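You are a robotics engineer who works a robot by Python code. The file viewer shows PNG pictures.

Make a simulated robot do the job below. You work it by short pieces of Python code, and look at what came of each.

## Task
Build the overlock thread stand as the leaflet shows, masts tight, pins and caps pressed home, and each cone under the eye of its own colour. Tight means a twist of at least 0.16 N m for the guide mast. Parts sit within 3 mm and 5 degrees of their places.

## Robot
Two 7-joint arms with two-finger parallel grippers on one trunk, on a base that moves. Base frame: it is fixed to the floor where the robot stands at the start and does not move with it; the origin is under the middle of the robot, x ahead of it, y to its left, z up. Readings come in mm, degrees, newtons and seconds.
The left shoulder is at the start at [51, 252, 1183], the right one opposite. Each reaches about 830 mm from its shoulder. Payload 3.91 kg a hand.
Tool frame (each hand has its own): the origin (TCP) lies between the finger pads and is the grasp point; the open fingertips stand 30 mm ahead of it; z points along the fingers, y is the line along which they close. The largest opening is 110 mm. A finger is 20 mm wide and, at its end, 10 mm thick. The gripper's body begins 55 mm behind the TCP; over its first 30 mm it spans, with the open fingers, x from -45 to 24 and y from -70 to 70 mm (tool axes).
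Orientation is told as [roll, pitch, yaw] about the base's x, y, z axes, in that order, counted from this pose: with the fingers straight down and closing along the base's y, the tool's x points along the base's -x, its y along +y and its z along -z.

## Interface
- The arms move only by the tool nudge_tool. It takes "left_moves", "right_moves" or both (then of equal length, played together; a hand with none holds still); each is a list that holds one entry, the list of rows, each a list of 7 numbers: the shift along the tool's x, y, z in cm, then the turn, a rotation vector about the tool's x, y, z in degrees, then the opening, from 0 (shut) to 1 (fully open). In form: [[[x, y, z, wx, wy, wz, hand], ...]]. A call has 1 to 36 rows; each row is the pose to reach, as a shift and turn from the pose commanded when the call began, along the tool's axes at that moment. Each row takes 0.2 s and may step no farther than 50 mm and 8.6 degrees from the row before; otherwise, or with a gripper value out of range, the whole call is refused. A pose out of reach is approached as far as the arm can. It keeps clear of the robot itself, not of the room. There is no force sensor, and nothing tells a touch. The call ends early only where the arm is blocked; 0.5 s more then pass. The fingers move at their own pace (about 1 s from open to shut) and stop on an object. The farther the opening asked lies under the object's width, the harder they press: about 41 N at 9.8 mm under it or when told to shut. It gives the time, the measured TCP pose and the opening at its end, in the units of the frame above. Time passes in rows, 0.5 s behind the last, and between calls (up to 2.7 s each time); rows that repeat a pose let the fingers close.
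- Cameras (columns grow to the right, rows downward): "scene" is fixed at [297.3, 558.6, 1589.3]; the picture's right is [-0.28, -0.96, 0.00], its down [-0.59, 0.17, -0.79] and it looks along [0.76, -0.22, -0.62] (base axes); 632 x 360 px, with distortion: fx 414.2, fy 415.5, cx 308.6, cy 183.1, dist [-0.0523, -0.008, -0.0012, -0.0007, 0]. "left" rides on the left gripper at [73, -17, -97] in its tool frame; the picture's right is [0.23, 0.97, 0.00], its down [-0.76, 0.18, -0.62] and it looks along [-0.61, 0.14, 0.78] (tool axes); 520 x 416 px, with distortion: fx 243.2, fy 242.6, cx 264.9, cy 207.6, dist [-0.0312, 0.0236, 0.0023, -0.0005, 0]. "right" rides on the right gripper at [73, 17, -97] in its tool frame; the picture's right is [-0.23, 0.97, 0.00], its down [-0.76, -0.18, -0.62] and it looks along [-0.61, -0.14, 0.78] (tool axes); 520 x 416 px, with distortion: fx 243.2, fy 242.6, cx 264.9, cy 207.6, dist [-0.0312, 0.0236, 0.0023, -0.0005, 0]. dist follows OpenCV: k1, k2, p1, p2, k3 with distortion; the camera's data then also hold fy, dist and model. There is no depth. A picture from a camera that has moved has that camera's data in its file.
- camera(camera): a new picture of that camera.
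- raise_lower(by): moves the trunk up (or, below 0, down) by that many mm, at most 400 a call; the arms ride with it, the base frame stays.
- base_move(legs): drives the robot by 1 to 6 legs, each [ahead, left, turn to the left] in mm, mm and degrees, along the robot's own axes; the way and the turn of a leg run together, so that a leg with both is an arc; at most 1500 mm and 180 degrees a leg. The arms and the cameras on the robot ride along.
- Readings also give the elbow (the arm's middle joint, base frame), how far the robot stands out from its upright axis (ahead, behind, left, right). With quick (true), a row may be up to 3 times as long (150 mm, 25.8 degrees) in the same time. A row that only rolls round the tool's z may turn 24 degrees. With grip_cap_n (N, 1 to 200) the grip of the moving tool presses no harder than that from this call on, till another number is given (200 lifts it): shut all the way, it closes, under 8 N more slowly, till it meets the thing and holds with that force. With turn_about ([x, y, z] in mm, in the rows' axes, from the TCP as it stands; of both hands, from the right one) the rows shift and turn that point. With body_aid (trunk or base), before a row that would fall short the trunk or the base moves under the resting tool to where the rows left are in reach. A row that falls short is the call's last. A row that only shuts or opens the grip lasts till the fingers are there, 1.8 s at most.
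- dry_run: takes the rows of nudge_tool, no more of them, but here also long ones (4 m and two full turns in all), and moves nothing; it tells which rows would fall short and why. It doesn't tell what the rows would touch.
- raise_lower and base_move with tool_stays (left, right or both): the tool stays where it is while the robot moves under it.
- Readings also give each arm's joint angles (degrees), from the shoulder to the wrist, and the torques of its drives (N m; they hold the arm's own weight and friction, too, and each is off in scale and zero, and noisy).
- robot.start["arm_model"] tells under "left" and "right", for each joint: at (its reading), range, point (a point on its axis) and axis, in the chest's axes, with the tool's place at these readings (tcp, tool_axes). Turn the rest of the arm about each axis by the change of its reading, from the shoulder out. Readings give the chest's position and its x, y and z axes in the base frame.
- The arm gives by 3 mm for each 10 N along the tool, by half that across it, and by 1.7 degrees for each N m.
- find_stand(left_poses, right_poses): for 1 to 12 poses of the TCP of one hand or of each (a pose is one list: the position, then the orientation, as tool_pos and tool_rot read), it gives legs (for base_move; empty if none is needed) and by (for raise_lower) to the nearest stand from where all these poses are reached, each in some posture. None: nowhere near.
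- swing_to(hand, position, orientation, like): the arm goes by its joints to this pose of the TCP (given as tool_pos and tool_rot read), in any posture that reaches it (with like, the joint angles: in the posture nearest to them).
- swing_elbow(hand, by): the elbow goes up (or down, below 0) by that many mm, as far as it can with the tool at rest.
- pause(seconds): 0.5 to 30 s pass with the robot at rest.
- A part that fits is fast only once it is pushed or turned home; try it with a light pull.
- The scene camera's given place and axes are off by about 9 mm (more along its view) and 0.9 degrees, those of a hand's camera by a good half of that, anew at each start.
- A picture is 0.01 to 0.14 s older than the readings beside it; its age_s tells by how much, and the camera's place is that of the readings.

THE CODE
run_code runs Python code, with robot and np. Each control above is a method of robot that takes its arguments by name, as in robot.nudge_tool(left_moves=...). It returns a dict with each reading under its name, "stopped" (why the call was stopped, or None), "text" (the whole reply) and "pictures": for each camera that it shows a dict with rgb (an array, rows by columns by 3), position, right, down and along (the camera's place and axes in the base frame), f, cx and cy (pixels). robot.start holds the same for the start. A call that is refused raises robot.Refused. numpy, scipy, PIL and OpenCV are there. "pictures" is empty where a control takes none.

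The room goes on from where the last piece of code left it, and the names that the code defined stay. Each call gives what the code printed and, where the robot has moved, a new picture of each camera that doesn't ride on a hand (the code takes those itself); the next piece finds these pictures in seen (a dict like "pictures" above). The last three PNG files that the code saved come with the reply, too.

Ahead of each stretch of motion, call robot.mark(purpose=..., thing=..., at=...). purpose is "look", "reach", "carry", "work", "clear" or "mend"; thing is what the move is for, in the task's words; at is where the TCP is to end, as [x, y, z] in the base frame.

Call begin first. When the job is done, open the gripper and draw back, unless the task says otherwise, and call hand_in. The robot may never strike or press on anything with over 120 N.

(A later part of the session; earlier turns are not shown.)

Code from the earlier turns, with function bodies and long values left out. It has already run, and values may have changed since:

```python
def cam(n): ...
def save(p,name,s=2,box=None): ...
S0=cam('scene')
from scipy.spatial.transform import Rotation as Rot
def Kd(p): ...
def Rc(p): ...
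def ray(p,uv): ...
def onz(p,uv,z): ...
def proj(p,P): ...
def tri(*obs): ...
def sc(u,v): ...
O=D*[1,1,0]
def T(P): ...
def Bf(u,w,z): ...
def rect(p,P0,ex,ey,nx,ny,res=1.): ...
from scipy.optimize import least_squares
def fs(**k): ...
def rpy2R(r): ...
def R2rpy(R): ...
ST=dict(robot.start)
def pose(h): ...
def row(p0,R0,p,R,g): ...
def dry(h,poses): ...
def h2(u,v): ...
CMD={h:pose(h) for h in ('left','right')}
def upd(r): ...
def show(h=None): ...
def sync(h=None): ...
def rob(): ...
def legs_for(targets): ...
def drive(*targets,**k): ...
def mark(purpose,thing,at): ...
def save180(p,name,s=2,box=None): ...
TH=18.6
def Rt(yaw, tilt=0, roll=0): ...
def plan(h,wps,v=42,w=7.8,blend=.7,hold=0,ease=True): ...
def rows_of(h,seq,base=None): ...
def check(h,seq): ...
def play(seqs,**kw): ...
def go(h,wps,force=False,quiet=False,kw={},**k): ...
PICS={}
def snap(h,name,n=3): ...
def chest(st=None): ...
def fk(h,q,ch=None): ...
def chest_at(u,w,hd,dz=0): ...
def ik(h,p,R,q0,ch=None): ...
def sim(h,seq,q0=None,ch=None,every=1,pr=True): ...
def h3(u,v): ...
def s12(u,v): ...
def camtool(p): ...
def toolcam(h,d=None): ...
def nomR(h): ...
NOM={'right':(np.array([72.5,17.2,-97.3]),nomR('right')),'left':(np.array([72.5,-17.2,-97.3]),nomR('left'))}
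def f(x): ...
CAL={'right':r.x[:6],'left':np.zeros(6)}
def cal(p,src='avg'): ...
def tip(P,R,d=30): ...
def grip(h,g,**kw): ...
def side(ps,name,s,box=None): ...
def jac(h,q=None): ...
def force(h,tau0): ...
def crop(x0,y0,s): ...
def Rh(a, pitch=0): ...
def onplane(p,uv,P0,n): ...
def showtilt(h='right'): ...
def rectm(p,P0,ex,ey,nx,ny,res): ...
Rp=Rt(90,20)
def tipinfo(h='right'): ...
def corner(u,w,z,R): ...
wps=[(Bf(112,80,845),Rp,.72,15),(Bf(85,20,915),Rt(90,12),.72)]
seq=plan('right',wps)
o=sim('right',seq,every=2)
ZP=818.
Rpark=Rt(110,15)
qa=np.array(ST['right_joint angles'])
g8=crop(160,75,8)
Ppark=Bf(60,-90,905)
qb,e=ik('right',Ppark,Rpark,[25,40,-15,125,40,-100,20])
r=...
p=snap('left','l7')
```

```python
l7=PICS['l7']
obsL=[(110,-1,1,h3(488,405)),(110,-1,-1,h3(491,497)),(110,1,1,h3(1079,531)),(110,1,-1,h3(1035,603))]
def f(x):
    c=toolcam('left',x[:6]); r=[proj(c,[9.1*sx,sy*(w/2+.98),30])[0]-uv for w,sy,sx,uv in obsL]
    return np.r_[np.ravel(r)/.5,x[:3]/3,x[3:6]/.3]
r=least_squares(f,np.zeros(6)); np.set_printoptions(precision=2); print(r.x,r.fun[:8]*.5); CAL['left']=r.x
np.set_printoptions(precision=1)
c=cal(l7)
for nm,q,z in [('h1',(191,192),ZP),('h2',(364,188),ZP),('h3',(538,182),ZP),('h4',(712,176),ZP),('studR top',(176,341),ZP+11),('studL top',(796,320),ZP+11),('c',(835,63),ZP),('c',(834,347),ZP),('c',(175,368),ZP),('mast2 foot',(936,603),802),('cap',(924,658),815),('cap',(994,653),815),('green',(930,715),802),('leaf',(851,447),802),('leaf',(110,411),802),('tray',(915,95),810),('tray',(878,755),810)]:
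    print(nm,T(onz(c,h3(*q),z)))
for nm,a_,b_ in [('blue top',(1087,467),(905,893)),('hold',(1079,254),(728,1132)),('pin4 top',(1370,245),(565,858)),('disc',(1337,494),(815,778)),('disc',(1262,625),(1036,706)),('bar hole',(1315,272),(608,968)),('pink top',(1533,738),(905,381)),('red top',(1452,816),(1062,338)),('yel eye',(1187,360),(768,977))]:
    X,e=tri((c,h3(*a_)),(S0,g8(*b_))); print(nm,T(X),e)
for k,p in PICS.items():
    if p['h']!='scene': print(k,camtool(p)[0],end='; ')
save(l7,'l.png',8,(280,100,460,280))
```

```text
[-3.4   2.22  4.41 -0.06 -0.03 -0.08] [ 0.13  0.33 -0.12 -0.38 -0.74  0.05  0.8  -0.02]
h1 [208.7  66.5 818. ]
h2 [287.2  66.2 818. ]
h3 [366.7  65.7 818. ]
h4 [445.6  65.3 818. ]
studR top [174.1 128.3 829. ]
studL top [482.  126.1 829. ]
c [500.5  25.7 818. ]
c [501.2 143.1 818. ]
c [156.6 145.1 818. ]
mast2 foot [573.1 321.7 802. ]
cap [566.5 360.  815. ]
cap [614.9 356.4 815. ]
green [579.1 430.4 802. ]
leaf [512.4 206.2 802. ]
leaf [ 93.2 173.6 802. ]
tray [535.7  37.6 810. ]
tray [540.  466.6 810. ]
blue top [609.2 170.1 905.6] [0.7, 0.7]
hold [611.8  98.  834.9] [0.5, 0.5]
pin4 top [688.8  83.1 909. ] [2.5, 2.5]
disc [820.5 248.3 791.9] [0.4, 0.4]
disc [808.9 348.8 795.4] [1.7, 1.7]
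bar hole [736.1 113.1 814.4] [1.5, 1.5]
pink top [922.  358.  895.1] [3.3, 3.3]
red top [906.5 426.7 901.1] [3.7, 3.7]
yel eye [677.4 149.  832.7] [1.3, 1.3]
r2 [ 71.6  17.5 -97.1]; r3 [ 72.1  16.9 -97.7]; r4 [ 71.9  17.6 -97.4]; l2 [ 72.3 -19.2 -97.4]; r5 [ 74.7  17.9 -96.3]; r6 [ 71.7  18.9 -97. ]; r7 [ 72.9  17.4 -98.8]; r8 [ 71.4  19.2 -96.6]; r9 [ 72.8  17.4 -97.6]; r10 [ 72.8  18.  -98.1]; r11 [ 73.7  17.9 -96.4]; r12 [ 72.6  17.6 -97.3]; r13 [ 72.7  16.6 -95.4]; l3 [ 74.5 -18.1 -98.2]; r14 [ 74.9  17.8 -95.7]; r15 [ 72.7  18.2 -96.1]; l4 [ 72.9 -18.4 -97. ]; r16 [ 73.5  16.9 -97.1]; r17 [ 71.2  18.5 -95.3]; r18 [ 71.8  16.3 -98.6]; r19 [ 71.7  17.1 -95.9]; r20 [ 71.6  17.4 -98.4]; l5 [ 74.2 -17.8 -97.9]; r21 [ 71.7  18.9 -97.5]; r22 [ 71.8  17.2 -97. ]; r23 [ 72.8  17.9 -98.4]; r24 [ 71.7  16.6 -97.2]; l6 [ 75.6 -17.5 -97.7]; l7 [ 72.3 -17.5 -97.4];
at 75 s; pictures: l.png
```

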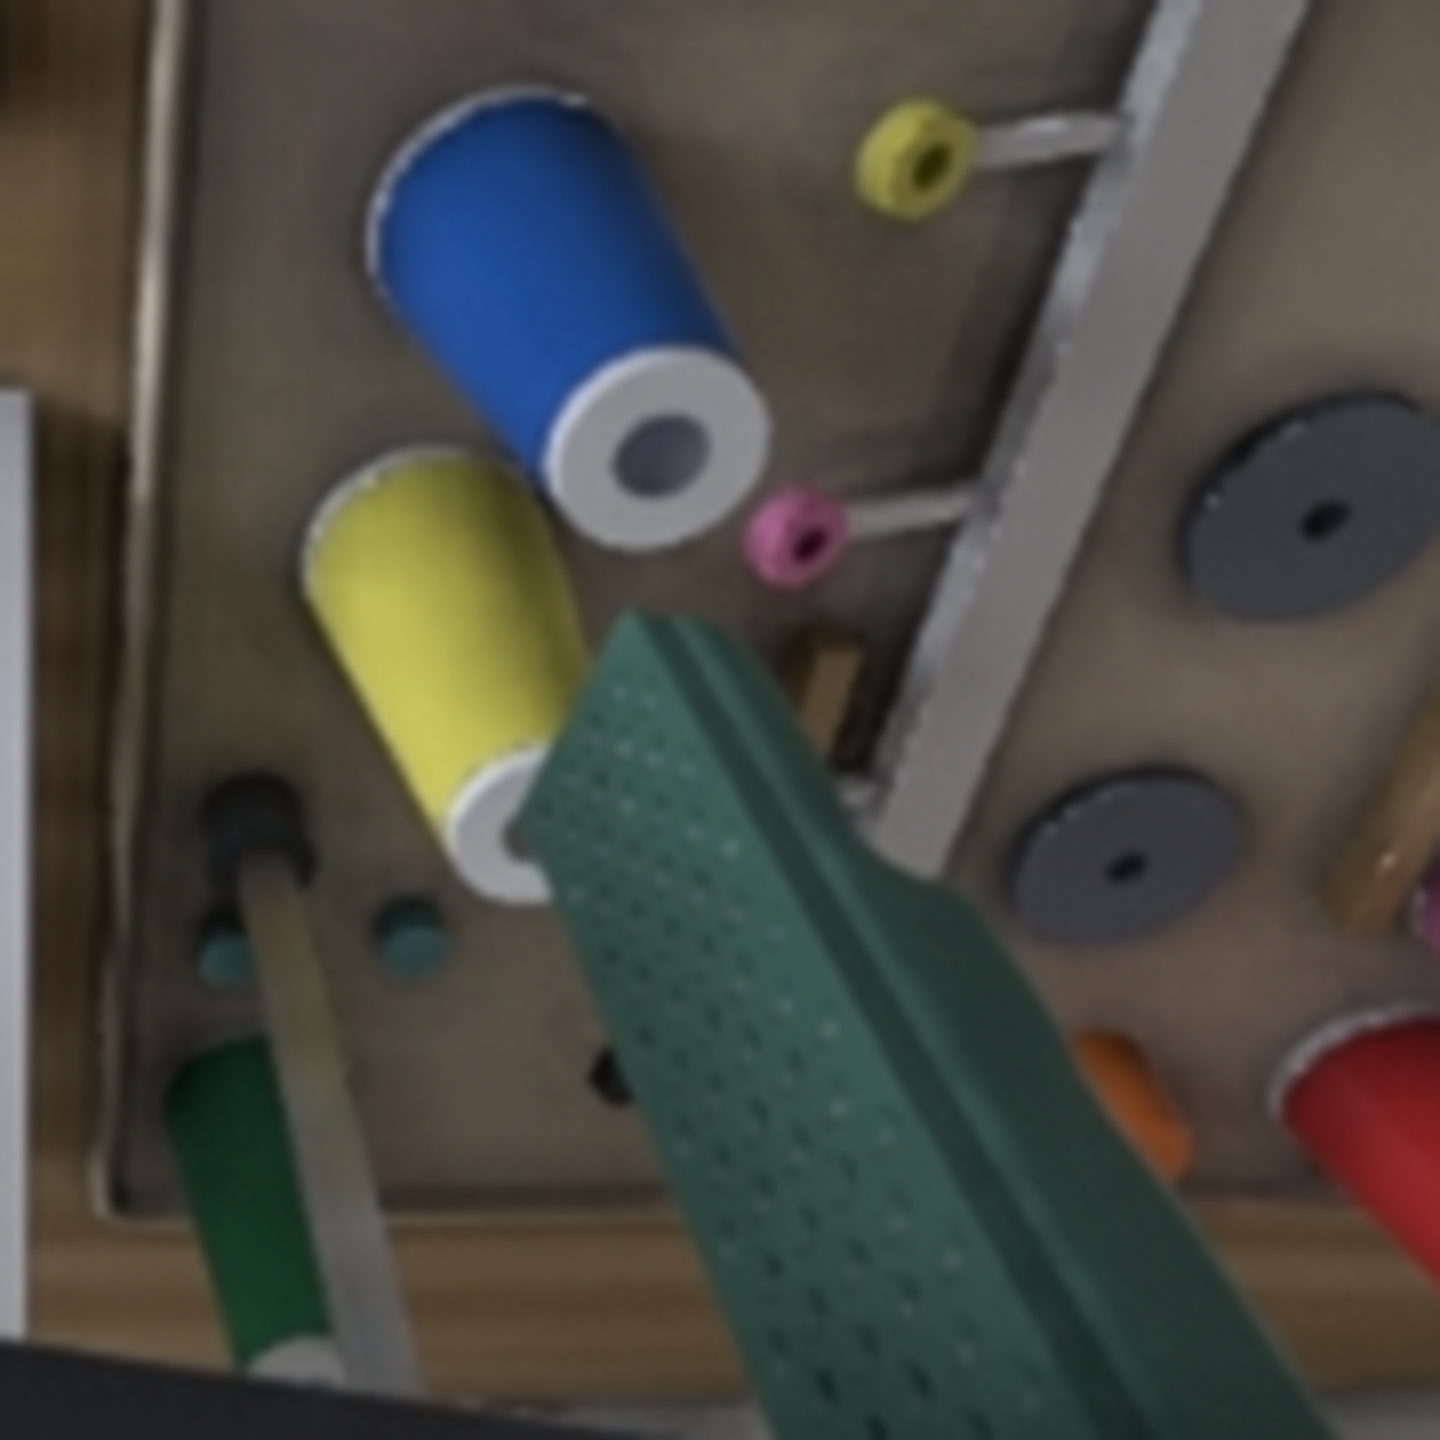

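```python
mark('reach','guide mast',Bf(573,322,1005))
wps=[(Bf(590,275,1085),Rt(35),.6)]
seq=plan('left',wps); _=sim('left',seq,every=3)
go('left',wps)
p=snap('left','l8'); save(p,'l.png',3)
```

```text
0 [ 489.   105.4 1103.7] e 0.0 elb [ 779.9   82.5 1193.1] wr [ 489.   105.5 1293.6] [ 111.3   43.1  -69.1  118.4   99.9 -108.1   80.4]
3 [ 535.6  183.7 1095. ] e 0.0 elb [ 805.8   69.8 1188.9] wr [ 535.6  183.7 1285. ] [ 110.5   48.1  -70.7  106.1   94.4 -107.8   83.3]
6 [ 582.2  262.  1086.4] e 0.0 elb [ 806.7   69.3 1188.6] wr [ 582.2  262.  1276.4] [ 110.6   48.3  -72.4   89.3   89.  -106.7   86.7]
7 [ 590.  275. 1085.] e 0.0 elb [ 804.5   70.5 1188.9] wr [ 590.  275. 1275.] [ 110.7   47.9  -72.7   86.    88.1 -106.5   87.2]
8 rows
left T [ 588.9  276.4 1084.4] rpy [  0.3   0.3 -36.6] w 66.2 err(T) [-1.1  1.4 -0.6] rot [ 0.4  0.1 -0.2] elb [ 806.3   67.8 1202. ] q [ 114.3   48.3  -78.9   85.5   91.2 -103.5   86.8]
at 78 s; pictures: scene, l.png
```

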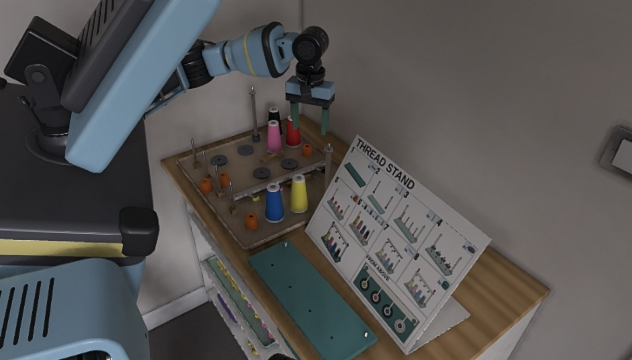

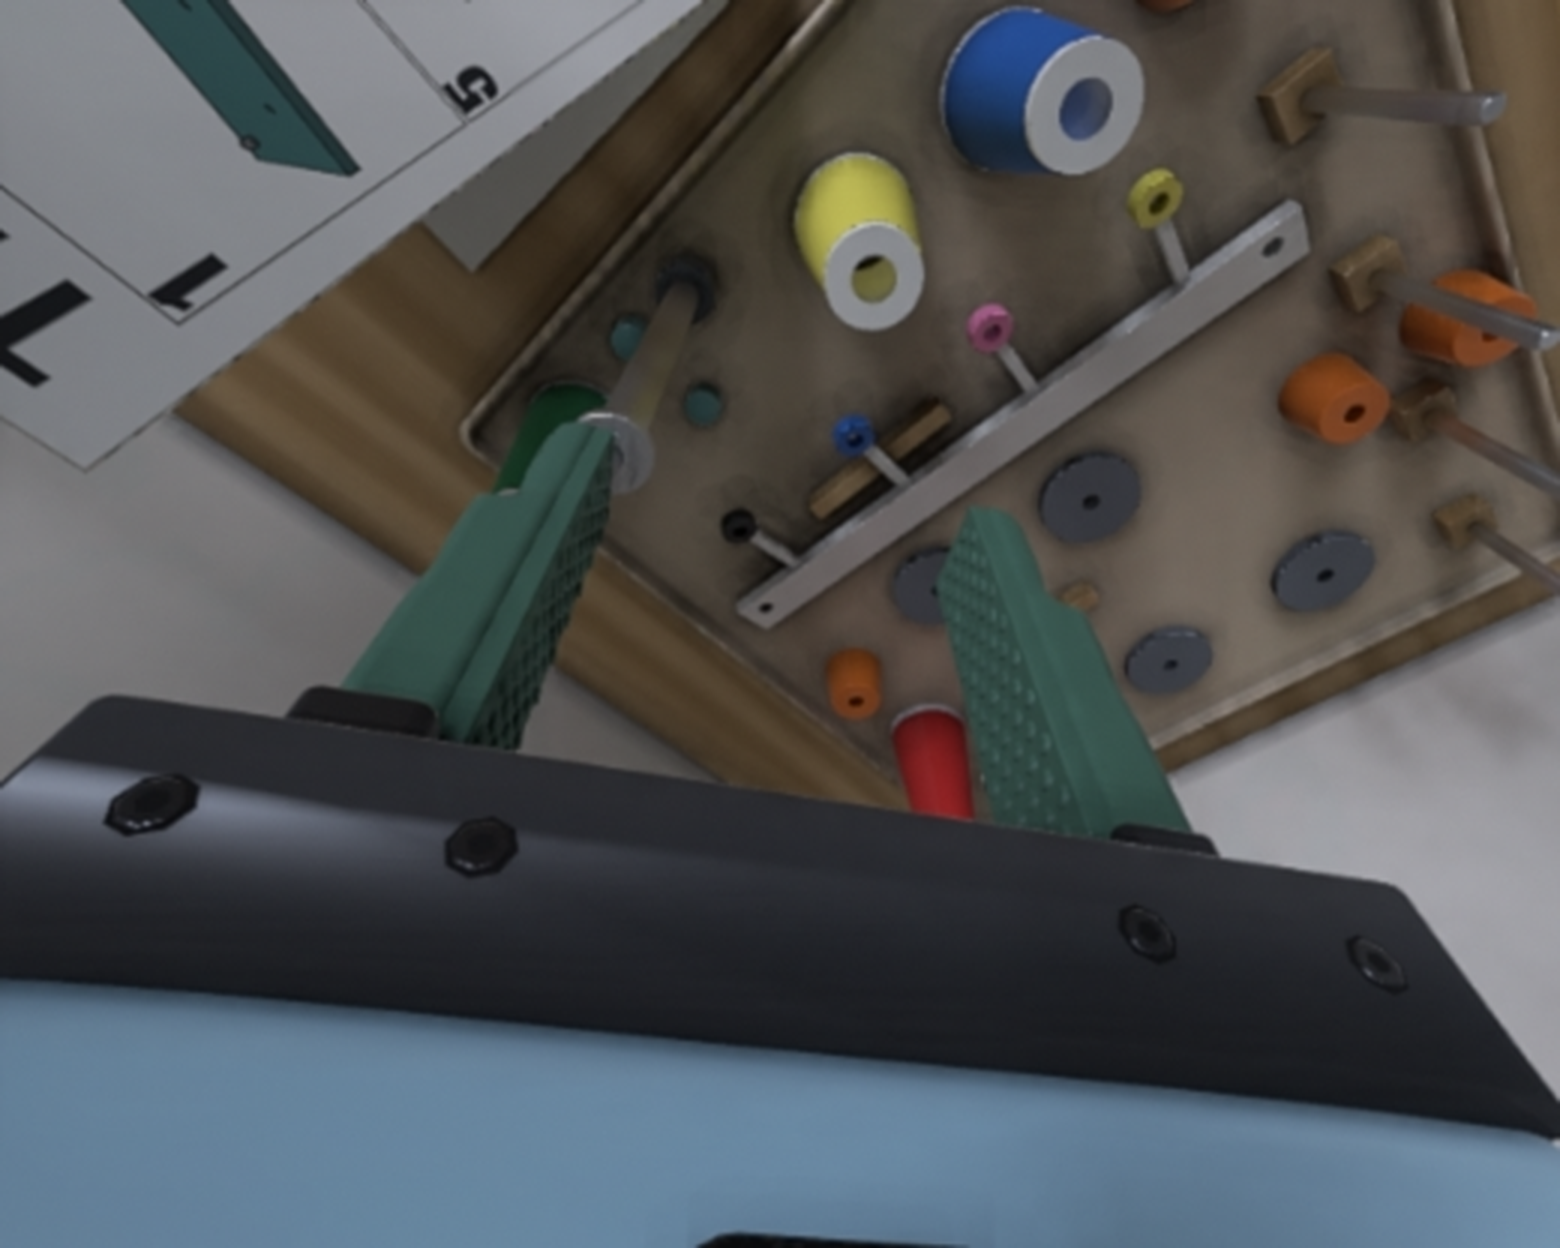

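```python
l8=PICS['l8']; c7=cal(l7); c8=cal(l8)
OBS={}
def add(nm,pic,uv): OBS.setdefault(nm,{})[pic]=tuple(uv)
for nm,a_,b_ in [('blue',(1087,467),(1086,108)),('yeye',(1187,360),(1158,202)),('peye',(1143,503),(992,329)),('barF',(1315,272),(1273,245)),('disc1',(1337,494),(1091,501)),('cap2',(994,653),(704,407)),('pin4',(1371,245),(1493,104)),('hold2',(1541,285),(1354,413)),('cap1',(924,658),(628,341))]:
    add(nm,'l7',h3(*a_)); add(nm,'l8',h3(*b_))
    X,e=tri((c7,h3(*a_)),(c8,h3(*b_))); print(nm,T(X),e)
def online(p,uv,P):
    # z on the vertical through P nearest to the ray, and miss distance
    o,v=ray(p,uv); t=((P-o)[:2]@v[:2])/(v[:2]@v[:2]); X=o+v*t; return T(X),round(float(np.linalg.norm((X-P)[:2])),1)
print('foot top',T(onz(c8,h3(686,289),822)),T(onz(c7,h3(938,617),822)))
print('collar',online(c8,h3(615,453),Bf(573,321,0)))
print('leaf corner',online(c8,h3(86,470),Bf(500,355,0)),T(tri((c8,h3(86,470)),(S0,sc(870,257)))[0]))
print('scene mast',online(S0,g8(1349,596),Bf(573,321,0)),online(S0,g8(1354,552),Bf(573,321,0)))
save(l8,'l.png',10,(170,70,270,190))
```

```text
blue [607.8 168.6 907.1] [0.7, 0.7]
yeye [674.8 146.4 836.6] [0.7, 0.7]
peye [672.5 225.6 839. ] [1.5, 1.5]
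barF [732.8 110.8 818.9] [0.8, 0.8]
disc1 [800.5 235.4 814. ] [1.3, 1.3]
cap2 [615.3 358.5 812.7] [0.3, 0.3]
pin4 [687.4  80.4 912.3] [0.7, 0.7]
hold2 [824.3 114.8 838.9] [0.9, 0.9]
cap1 [566.7 361.4 813.5] [0.1, 0.1]
foot top [568.5 320.5 822. ] [571.  318.2 822. ]
collar (array([569.6, 322.1, 991.9]), 3.6)
leaf corner (array([ 498.6,  354.6, 1063.9]), 1.4) [ 497.8  356.1 1059.6]
scene mast (array([571. , 323.5, 985.8]), 3.2) (array([ 570.3,  324.4, 1003. ]), 4.4)
at 78 s; pictures: l.png
```

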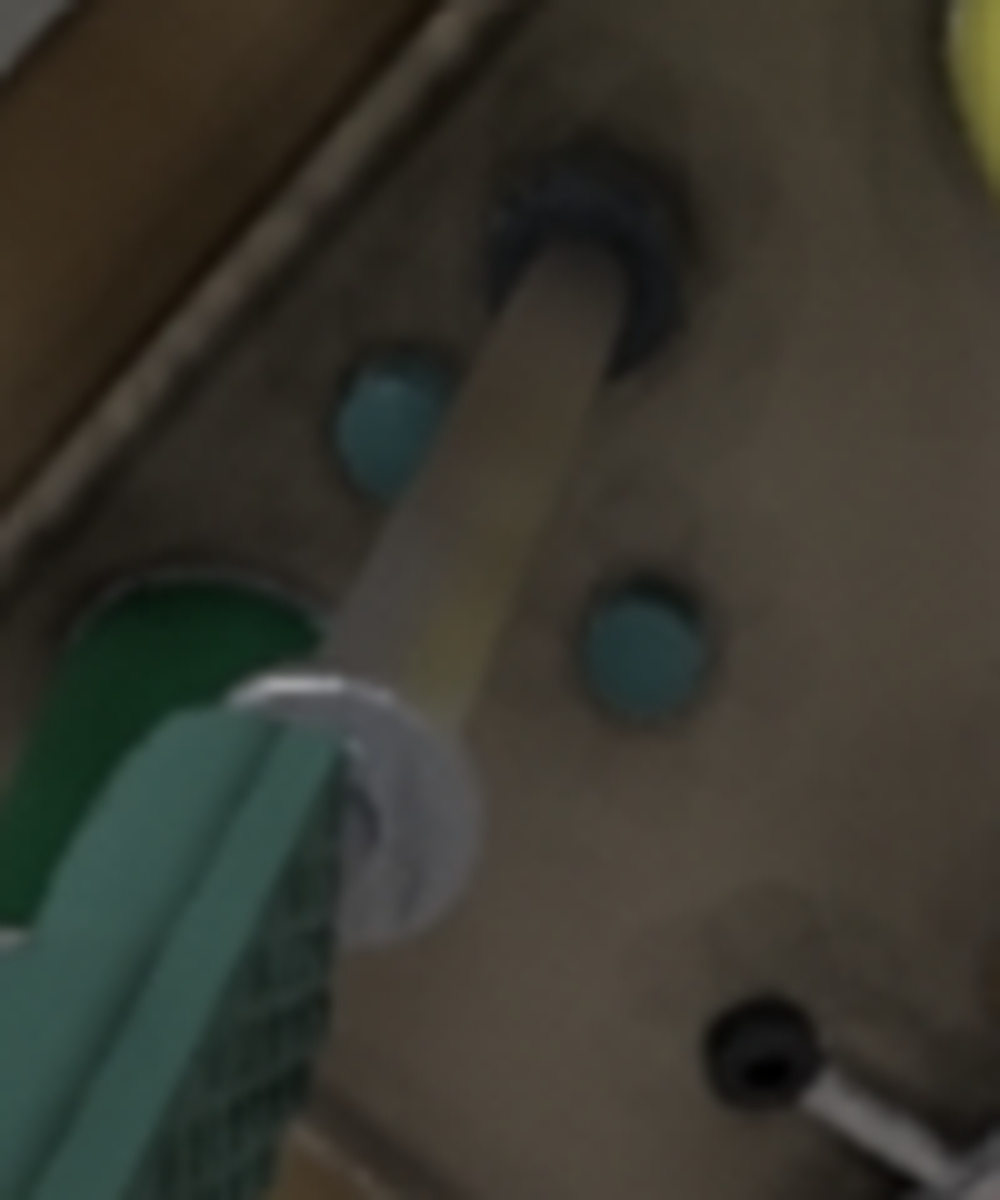

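```python
go('left',[(Bf(570,320,1052),Rt(60),.5)])
p=snap('left','l9'); save(p,'l.png',3); save(p,'l2.png',10,(200,100,310,220))
```

```text
5 rows
left T [ 568.6  319.4 1051.5] rpy [  0.3  -0.1 -11.4] w 55.1 err(T) [-1.4 -0.6 -0.5] rot [ 0.3 -0.2  0. ] elb [ 768.    89.7 1194.1] q [113.8  41.  -82.4  72.9  88.6 -99.2 106.3]
at 79 s; pictures: scene, l.png, l2.png
```

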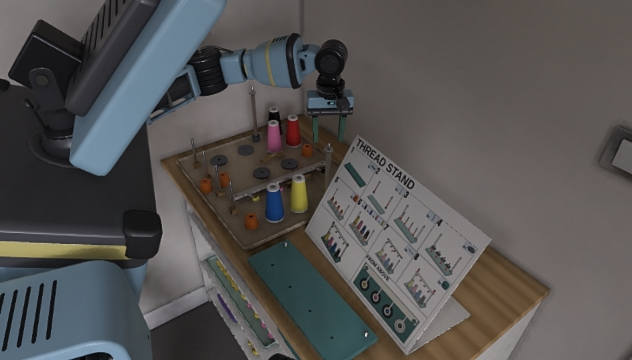

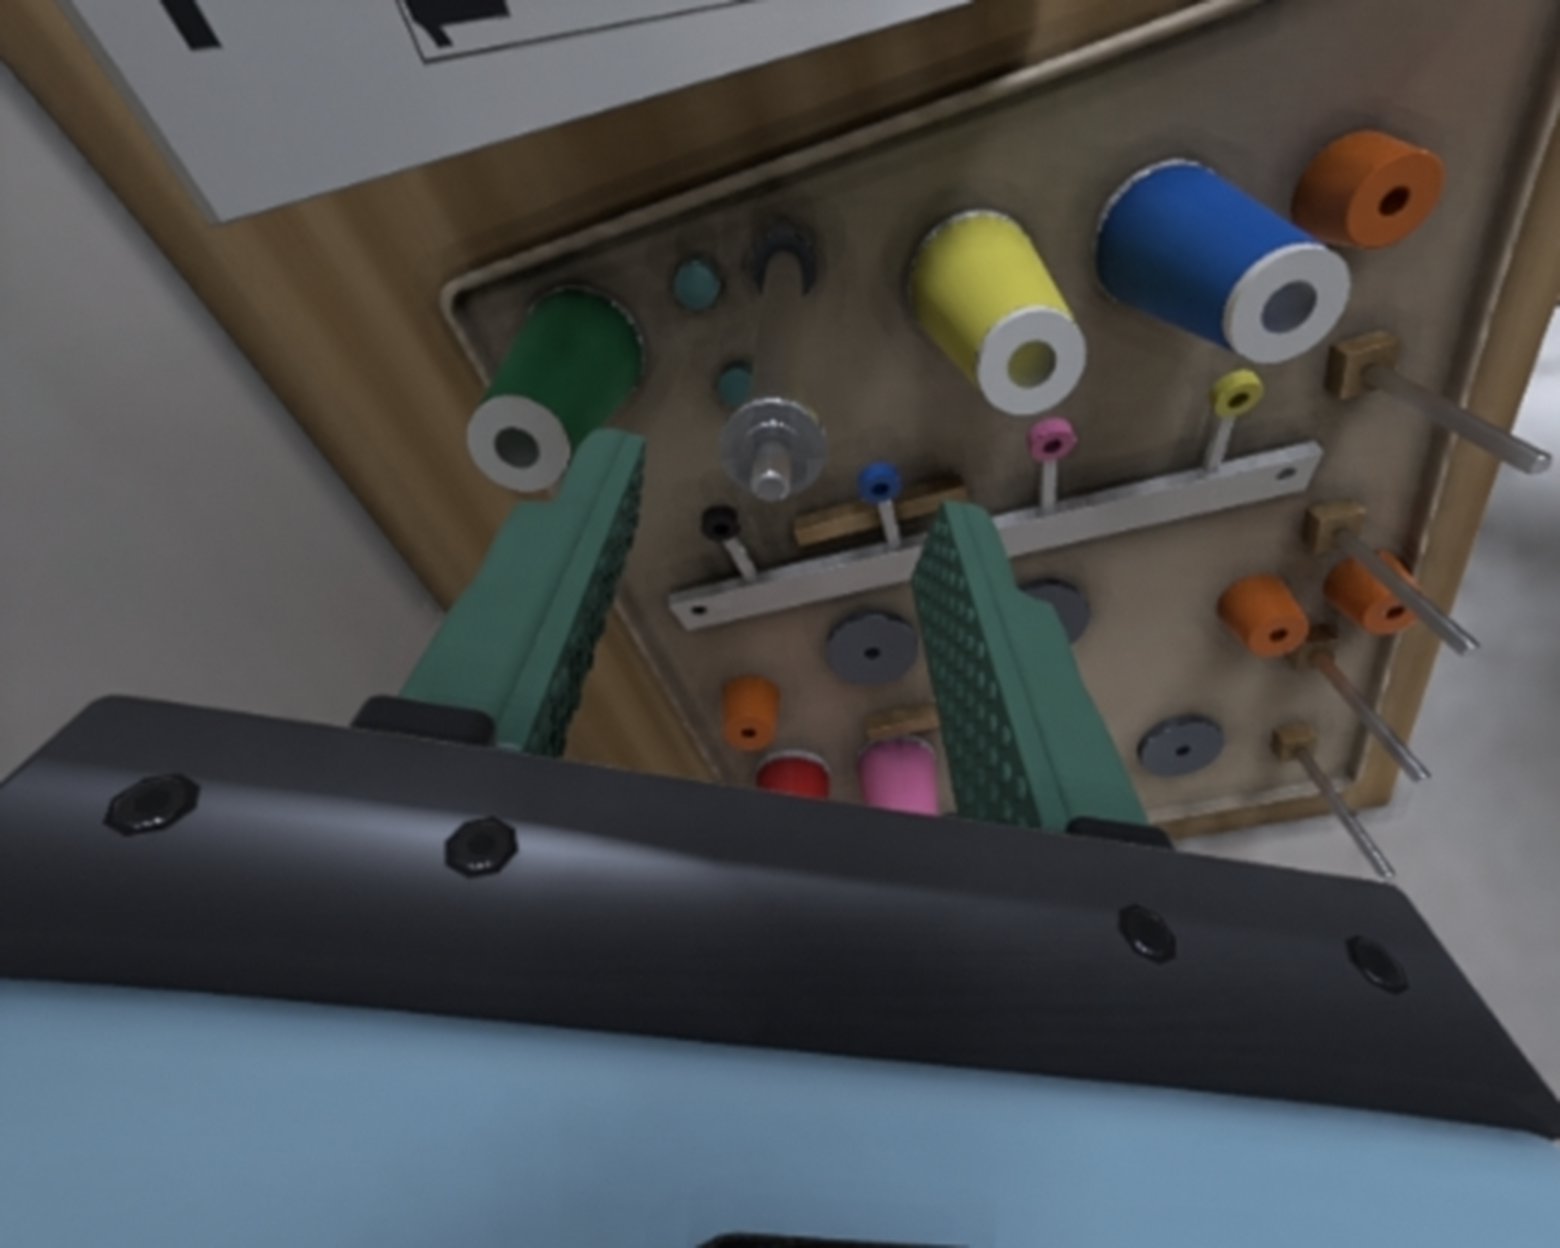

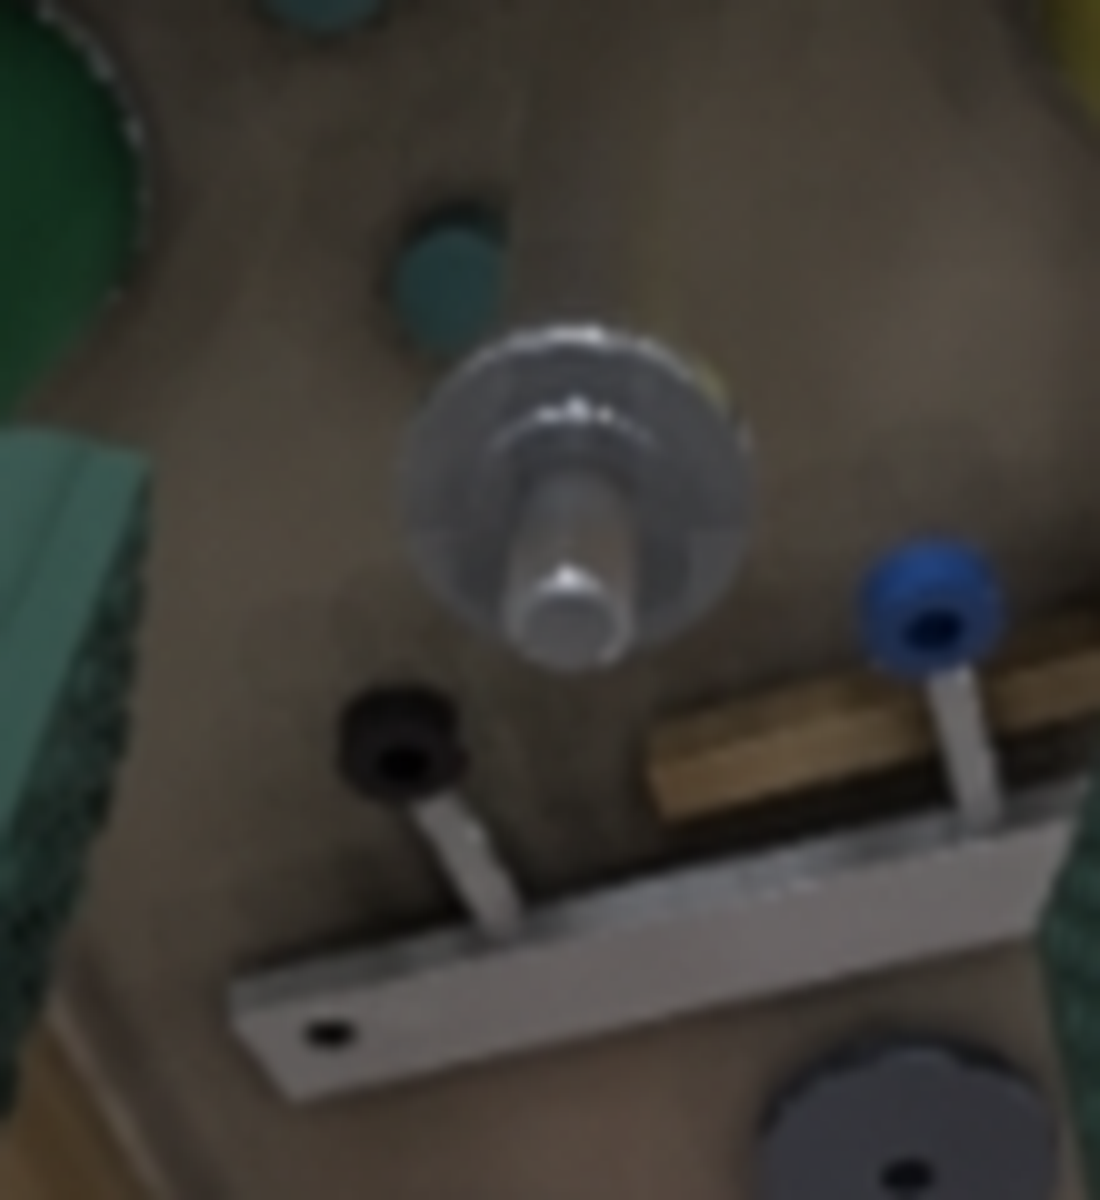

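```python
for nm,q in [('blue',(1288,306)),('yeye',(1239,398)),('peye',(1053,444)),('barF',(1286,472)),('hold2',(1278,634)),('pin4',(1540,462)),('cap1',(697,286)),('hold1',(1395,200)),('disc2',(872,652)),('beye',(880,488)),('keye',(720,529)),('barB',(699,610)),('hold4',(749,733)),('disc3',(1183,749)),('yellow',(1032,362)),('leafc',(216,225)),('hold3',(1396,610)),('green',(516,446))]: add(nm,'l9',h3(*q))
for nm,q in [('beye',(854,437)),('keye',(738,530)),('barB',(766,607)),('hold4',(856,701)),('disc3',(1325,575)),('yellow',(874,278)),('leafc',(86,470)),('disc4',(1171,664))]: add(nm,'l8',h3(*q))
for nm,q in [('hold1',(1079,254)),('disc2',(1262,625))]: add(nm,'l7',h3(*q))
f10=crop(200,100,10)
add('collar2','l9',f10(577,500)); add('collar2','l8',crop(170,70,10)(345,818))
obsL+= [(66.2,-1,1,h3(614,431)),(66.2,1,1,h3(971,507)),(66.2,1,-1,h3(937,580)),(55.1,-1,1,h3(644,436)),(55.1,1,1,h3(945,503)),(55.1,1,-1,h3(912,576))]
def ppose(p):
    h=p['h']; tp,tR=p['tcp']; ct,cR=NOM[h]
    Ra=Rc(p)@cR.T; pa=np.array(p['position'])-Ra@ct
    return .7*tp+.3*pa, Rot.from_matrix([tR,Ra]).mean().as_matrix()
def mkcam(tp,tR,c):
    q=dict(c); q.update(position=tp+tR@c['position'],right=tR@c['right'],down=tR@c['down'],along=tR@c['along']); return q
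DP={}
def cal(p,src=None):
    tp,tR=ppose(p); k=[n for n,v in PICS.items() if v is p]
    if k and k[0] in DP: d=DP[k[0]]; tp=tp+d[:3]; tR=Rot.from_rotvec(d[3:],degrees=True).as_matrix()@tR
    q=dict(p); q.update(mkcam(tp,tR,toolcam(p['h'],CAL[p['h']]))); q['tp']=tp; q['tR']=tR; return q
def fproj(pos,Rm,X):
    Y=(X-pos)@Rm; x=Y[:,0]/Y[:,2]; y=Y[:,1]/Y[:,2]; r2=x*x+y*y; k=1-0.0312*r2+0.0236*r2*r2; p1,p2=.0023,-.0005
    return np.stack([243.2*(x*k+2*p1*x*y+p2*(r2+2*x*x))+264.9,242.6*(y*k+p1*(r2+2*y*y)+2*p2*x*y)+207.6],1)
PT={}; SIG={}
def BA(pr=True,names=None):
    nms=[n for n,o in OBS.items() if len(o)>=2]; pics=sorted({k for n in nms for k in OBS[n]})
    X0=np.array([tri(*[(cal(PICS[k]),uv) for k,uv in OBS[n].items()])[0] for n in nms])
    PP={k:ppose(PICS[k]) for k in pics}
    idx={k:[i for i,n in enumerate(nms) if k in OBS[n]] for k in pics}
    UV={k:np.array([OBS[nms[i]][k] for i in idx[k]]) for k in pics}; SG={k:np.array([SIG.get(nms[i],.45) for i in idx[k]])[:,None] for k in pics}
    FX=np.array([[sx,sy*w/2,30] for w,sy,sx,uv in obsL],float); FS=np.array([sy for w,sy,sx,uv in obsL]); FU=np.array([o[3] for o in obsL])
    def f(x):
        ct=NOM['left'][0]+x[:3]; cR=Rot.from_rotvec(x[3:6],degrees=True).as_matrix()@NOM['left'][1]
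        X=x[9+6*len(pics):].reshape(-1,3); res=[]
        for j,k in enumerate(pics):
            d=x[9+6*j:15+6*j]; tp=PP[k][0]+d[:3]; tR=Rot.from_rotvec(d[3:],degrees=True).as_matrix()@PP[k][1]
            res+=[((fproj(tp+tR@ct,tR@cR,X[idx[k]])-UV[k])/SG[k]).ravel(),d[:3]/.5,d[3:]/.1]
        F=FX*[x[6],1,1]; F[:,1]+=FS*x[7]; F[:,2]+=x[8]
        res+=[((fproj(ct,cR,F)-FU)/.6).ravel(),x[:3]/3,x[3:6]/.3,[(x[6]-9.5)/.7,(x[7]-.5)/.7,x[8]/.7]]
        return np.concatenate(res)
    x0=np.r_[CAL['left'],9.1,.98,0,np.concatenate([DP.get(k,np.zeros(6)) for k in pics]),X0.ravel()]
    r=least_squares(f,x0,loss='soft_l1',f_scale=2,x_scale='jac'); x=r.x; CAL['left']=x[:6]
    for j,k in enumerate(pics): DP[k]=x[9+6*j:15+6*j]
    X=x[9+6*len(pics):].reshape(-1,3); sd=np.sqrt(np.diag(np.linalg.inv(r.jac.T@r.jac)))
    for i,n in enumerate(nms): PT[n]=X[i]
    if pr:
        with np.printoptions(precision=2): print('cal',x[:9],'sd',sd[:9],'rms',np.sqrt(np.mean(r.fun**2)).round(2))
        for i,n in enumerate(nms):
            if names is None or n in names: print(n,T(X[i]),'sd',sd[9+6*len(pics)+3*i:][:3],[round(float(np.linalg.norm(proj(cal(PICS[k]),X[i])[0]-uv)),1) for k,uv in OBS[n].items()])
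BA()
c9=cal(PICS['l9']); c8=cal(l8)
print('tip',online(c9,f10(568,622),PT['collar2']),'foot',online(c9,h3(784,272),PT['collar2']),online(c8,h3(686,289),PT['collar2']))
print('collar dia',np.linalg.norm(onz(c9,f10(396,497),PT['collar2'][2])-onz(c9,f10(758,497),PT['collar2'][2])))
```

```text
cal [-2.7   3.11  4.27  0.16 -0.34  0.09  9.23  0.91 -0.19] sd [0.71 0.5  1.14 0.17 0.2  0.14 0.16 0.31 0.7 ] rms 0.52
blue [607.1 169.4 907.6] sd [0.7 0.8 1.7] [0.2, 0.3, 0.3]
yeye [673.9 147.7 837. ] sd [0.9 1.  2.3] [0.2, 0.3, 0.3]
peye [672.2 227.5 837.7] sd [1.1 0.9 2.5] [0.6, 0.5, 0.2]
barF [732.5 112.5 817.6] sd [1.1 1.2 2.6] [0.0, 0.1, 0.1]
disc1 [800.  237.3 813.1] sd [2.3 1.1 3.6] [0.1, 0.2]
cap2 [614.5 360.2 813. ] sd [1.6 1.8 4.4] [0.3, 0.2]
pin4 [687.3  81.5 911.5] sd [0.8 1.  1.7] [0.1, 0.2, 0.1]
hold2 [824.2 116.6 837.3] sd [1.6 1.3 2.7] [0.1, 0.2, 0.2]
cap1 [566.  361.1 816.9] sd [1.1 1.3 3.5] [0.8, 0.3, 0.4]
hold1 [609.7  98.3 837.3] sd [0.8 1.  2.1] [0.0, 0.0]
disc2 [793.8 338.6 812.1] sd [2.5 1.2 3.6] [0.2, 0.2]
beye [670.9 307.6 837.6] sd [2.1 0.9 4.3] [0.4, 0.4]
keye [669.6 387.5 839. ] sd [2.8 1.4 4.9] [0.2, 0.2]
barB [730.4 425.5 814.7] sd [4.2 1.8 6. ] [0.1, 0.1]
hold4 [814.9 423.7 836. ] sd [5.6 1.6 5.8] [0.1, 0.1]
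disc3 [944.1 154.  811.5] sd [5.7 3.8 6. ] [0.2, 0.2]
yellow [601.6 247.9 908.4] sd [0.9 0.7 2.5] [0.3, 0.3]
leafc [ 497.3  357.8 1061.7] sd [0.7 1.5 1.9] [0.1, 0.2]
collar2 [569.7 323.9 990.6] sd [0.9 0.6 1.9] [0.3, 0.3]
tip (array([ 569.6,  324. , 1007.7]), 0.1) foot (array([569.9, 323.3, 826.2]), 0.6) (array([569. , 324.1, 813.4]), 0.7)
collar dia 24.730056263969978
at 79 s; pictures: none, as the robot has not moved
```

```python
def off(c,h='left'): return CMD[h][0]-c['tp']   # commanded minus estimated true
M2=PT['collar2'].copy(); Pg=M2+[0,0,16]+off(c9)*[1,1,0]
mark('reach','guide mast',Pg)
Rg=Rt(60)
go('left',[(Pg+[0,0,30],Rg,.45,20),(Pg,Rg,.4,18)],blend=.3)
pa=snap('left','l10')
grip('left',0,grip_cap_n=200)
pb=snap('left','l11'); side([pa,pb],'l.png',5,(180,50,340,250))
```

```text
4 rows
left T [ 571.   323.8 1006.1] rpy [  0.   -0.1 -11.5] w 44.0 err(T) [-0.  -0.3 -0.5] rot [-0.  -0.1 -0.1] elb [ 767.7   89.9 1179.4] q [109.4  41.1 -83.9  72.3  86.9 -93.9 105.5]
left T [ 570.8  323.8 1006.3] rpy [  0.   -0.1 -11.5] w 22.8 err(T) [-0.2 -0.3 -0.3] rot [-0.  -0.1 -0.1] elb [ 767.7   89.9 1179.4] q [109.4  41.1 -83.9  72.4  86.9 -93.9 105.5]
at 81 s; pictures: scene, l.png
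```

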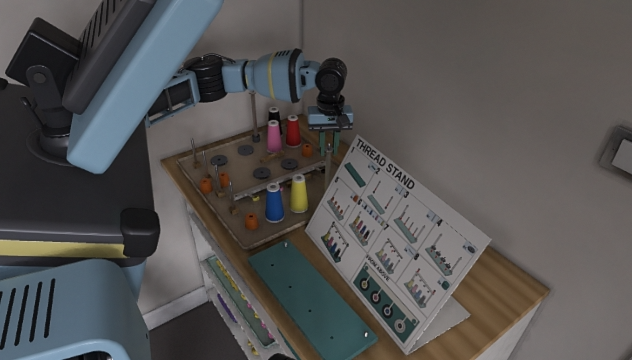

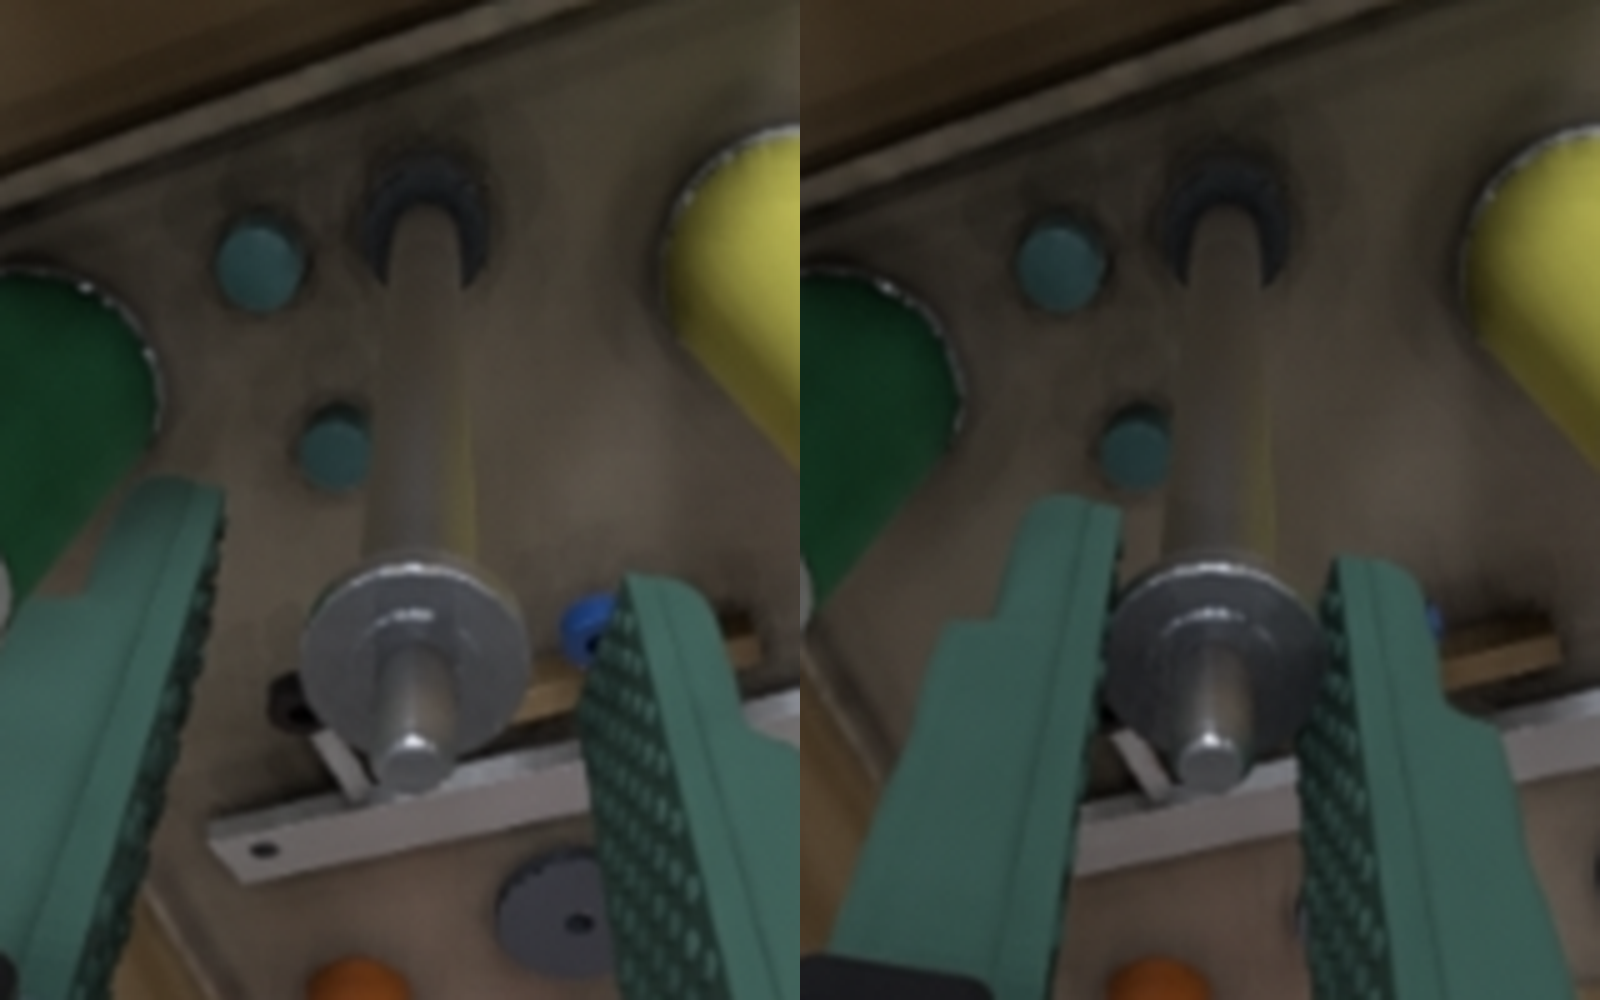

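```python
mark('carry','guide mast',Bf(482,127,1025))
wps=[(Pg+[0,0,55],Rg,0,25),(Bf(549,275,1068),Rg),(Bf(546,200,1066),Rg),(Bf(504,142,1056),Rg)]
seq=plan('left',wps,v=30,blend=.5); _=sim('left',seq,every=4)
go('left',wps,v=30,blend=.5)
p=snap('left','l12'); save(p,'l.png',3); save(p,'l2.png',10,(215,20,315,130))
```

```text
0 [ 571.1  324.1 1019. ] e 0.0 elb [ 768.    87.9 1183.1] wr [ 571.1  324.1 1209. ] [110.4  41.1 -83.6  72.2  87.4 -95.1 105.4]
4 [ 549.   261.3 1067.4] e 0.0 elb [ 790.6   77.7 1201.2] wr [ 549.   261.3 1257.4] [ 114.1   45.2  -81.4   88.9   91.6 -100.4  118.4]
8 [ 512.6  153.9 1058.1] e 0.0 elb [ 805.2   70.3 1196.8] wr [ 512.6  153.9 1248. ] [113.2  48.1 -80.8 112.8  95.  -99.1 139.7]
9 [ 504.  142. 1056.] e 0.0 elb [ 800.6   72.8 1196.4] wr [ 504.  142. 1246.] [113.   47.2 -80.9 114.7  95.2 -98.8 142.5]
10 rows
left T [ 503.5  141.8 1055.3] rpy [  0.   -0.1 -11.5] w 22.9 err(T) [-0.5 -0.2 -0.7] rot [-0.  -0.1 -0.1] elb [ 801.3   74.8 1197.6] q [113.1  47.1 -80.6 114.9  95.2 -99.1 142.7]
at 83 s; pictures: scene, l.png, l2.png
```

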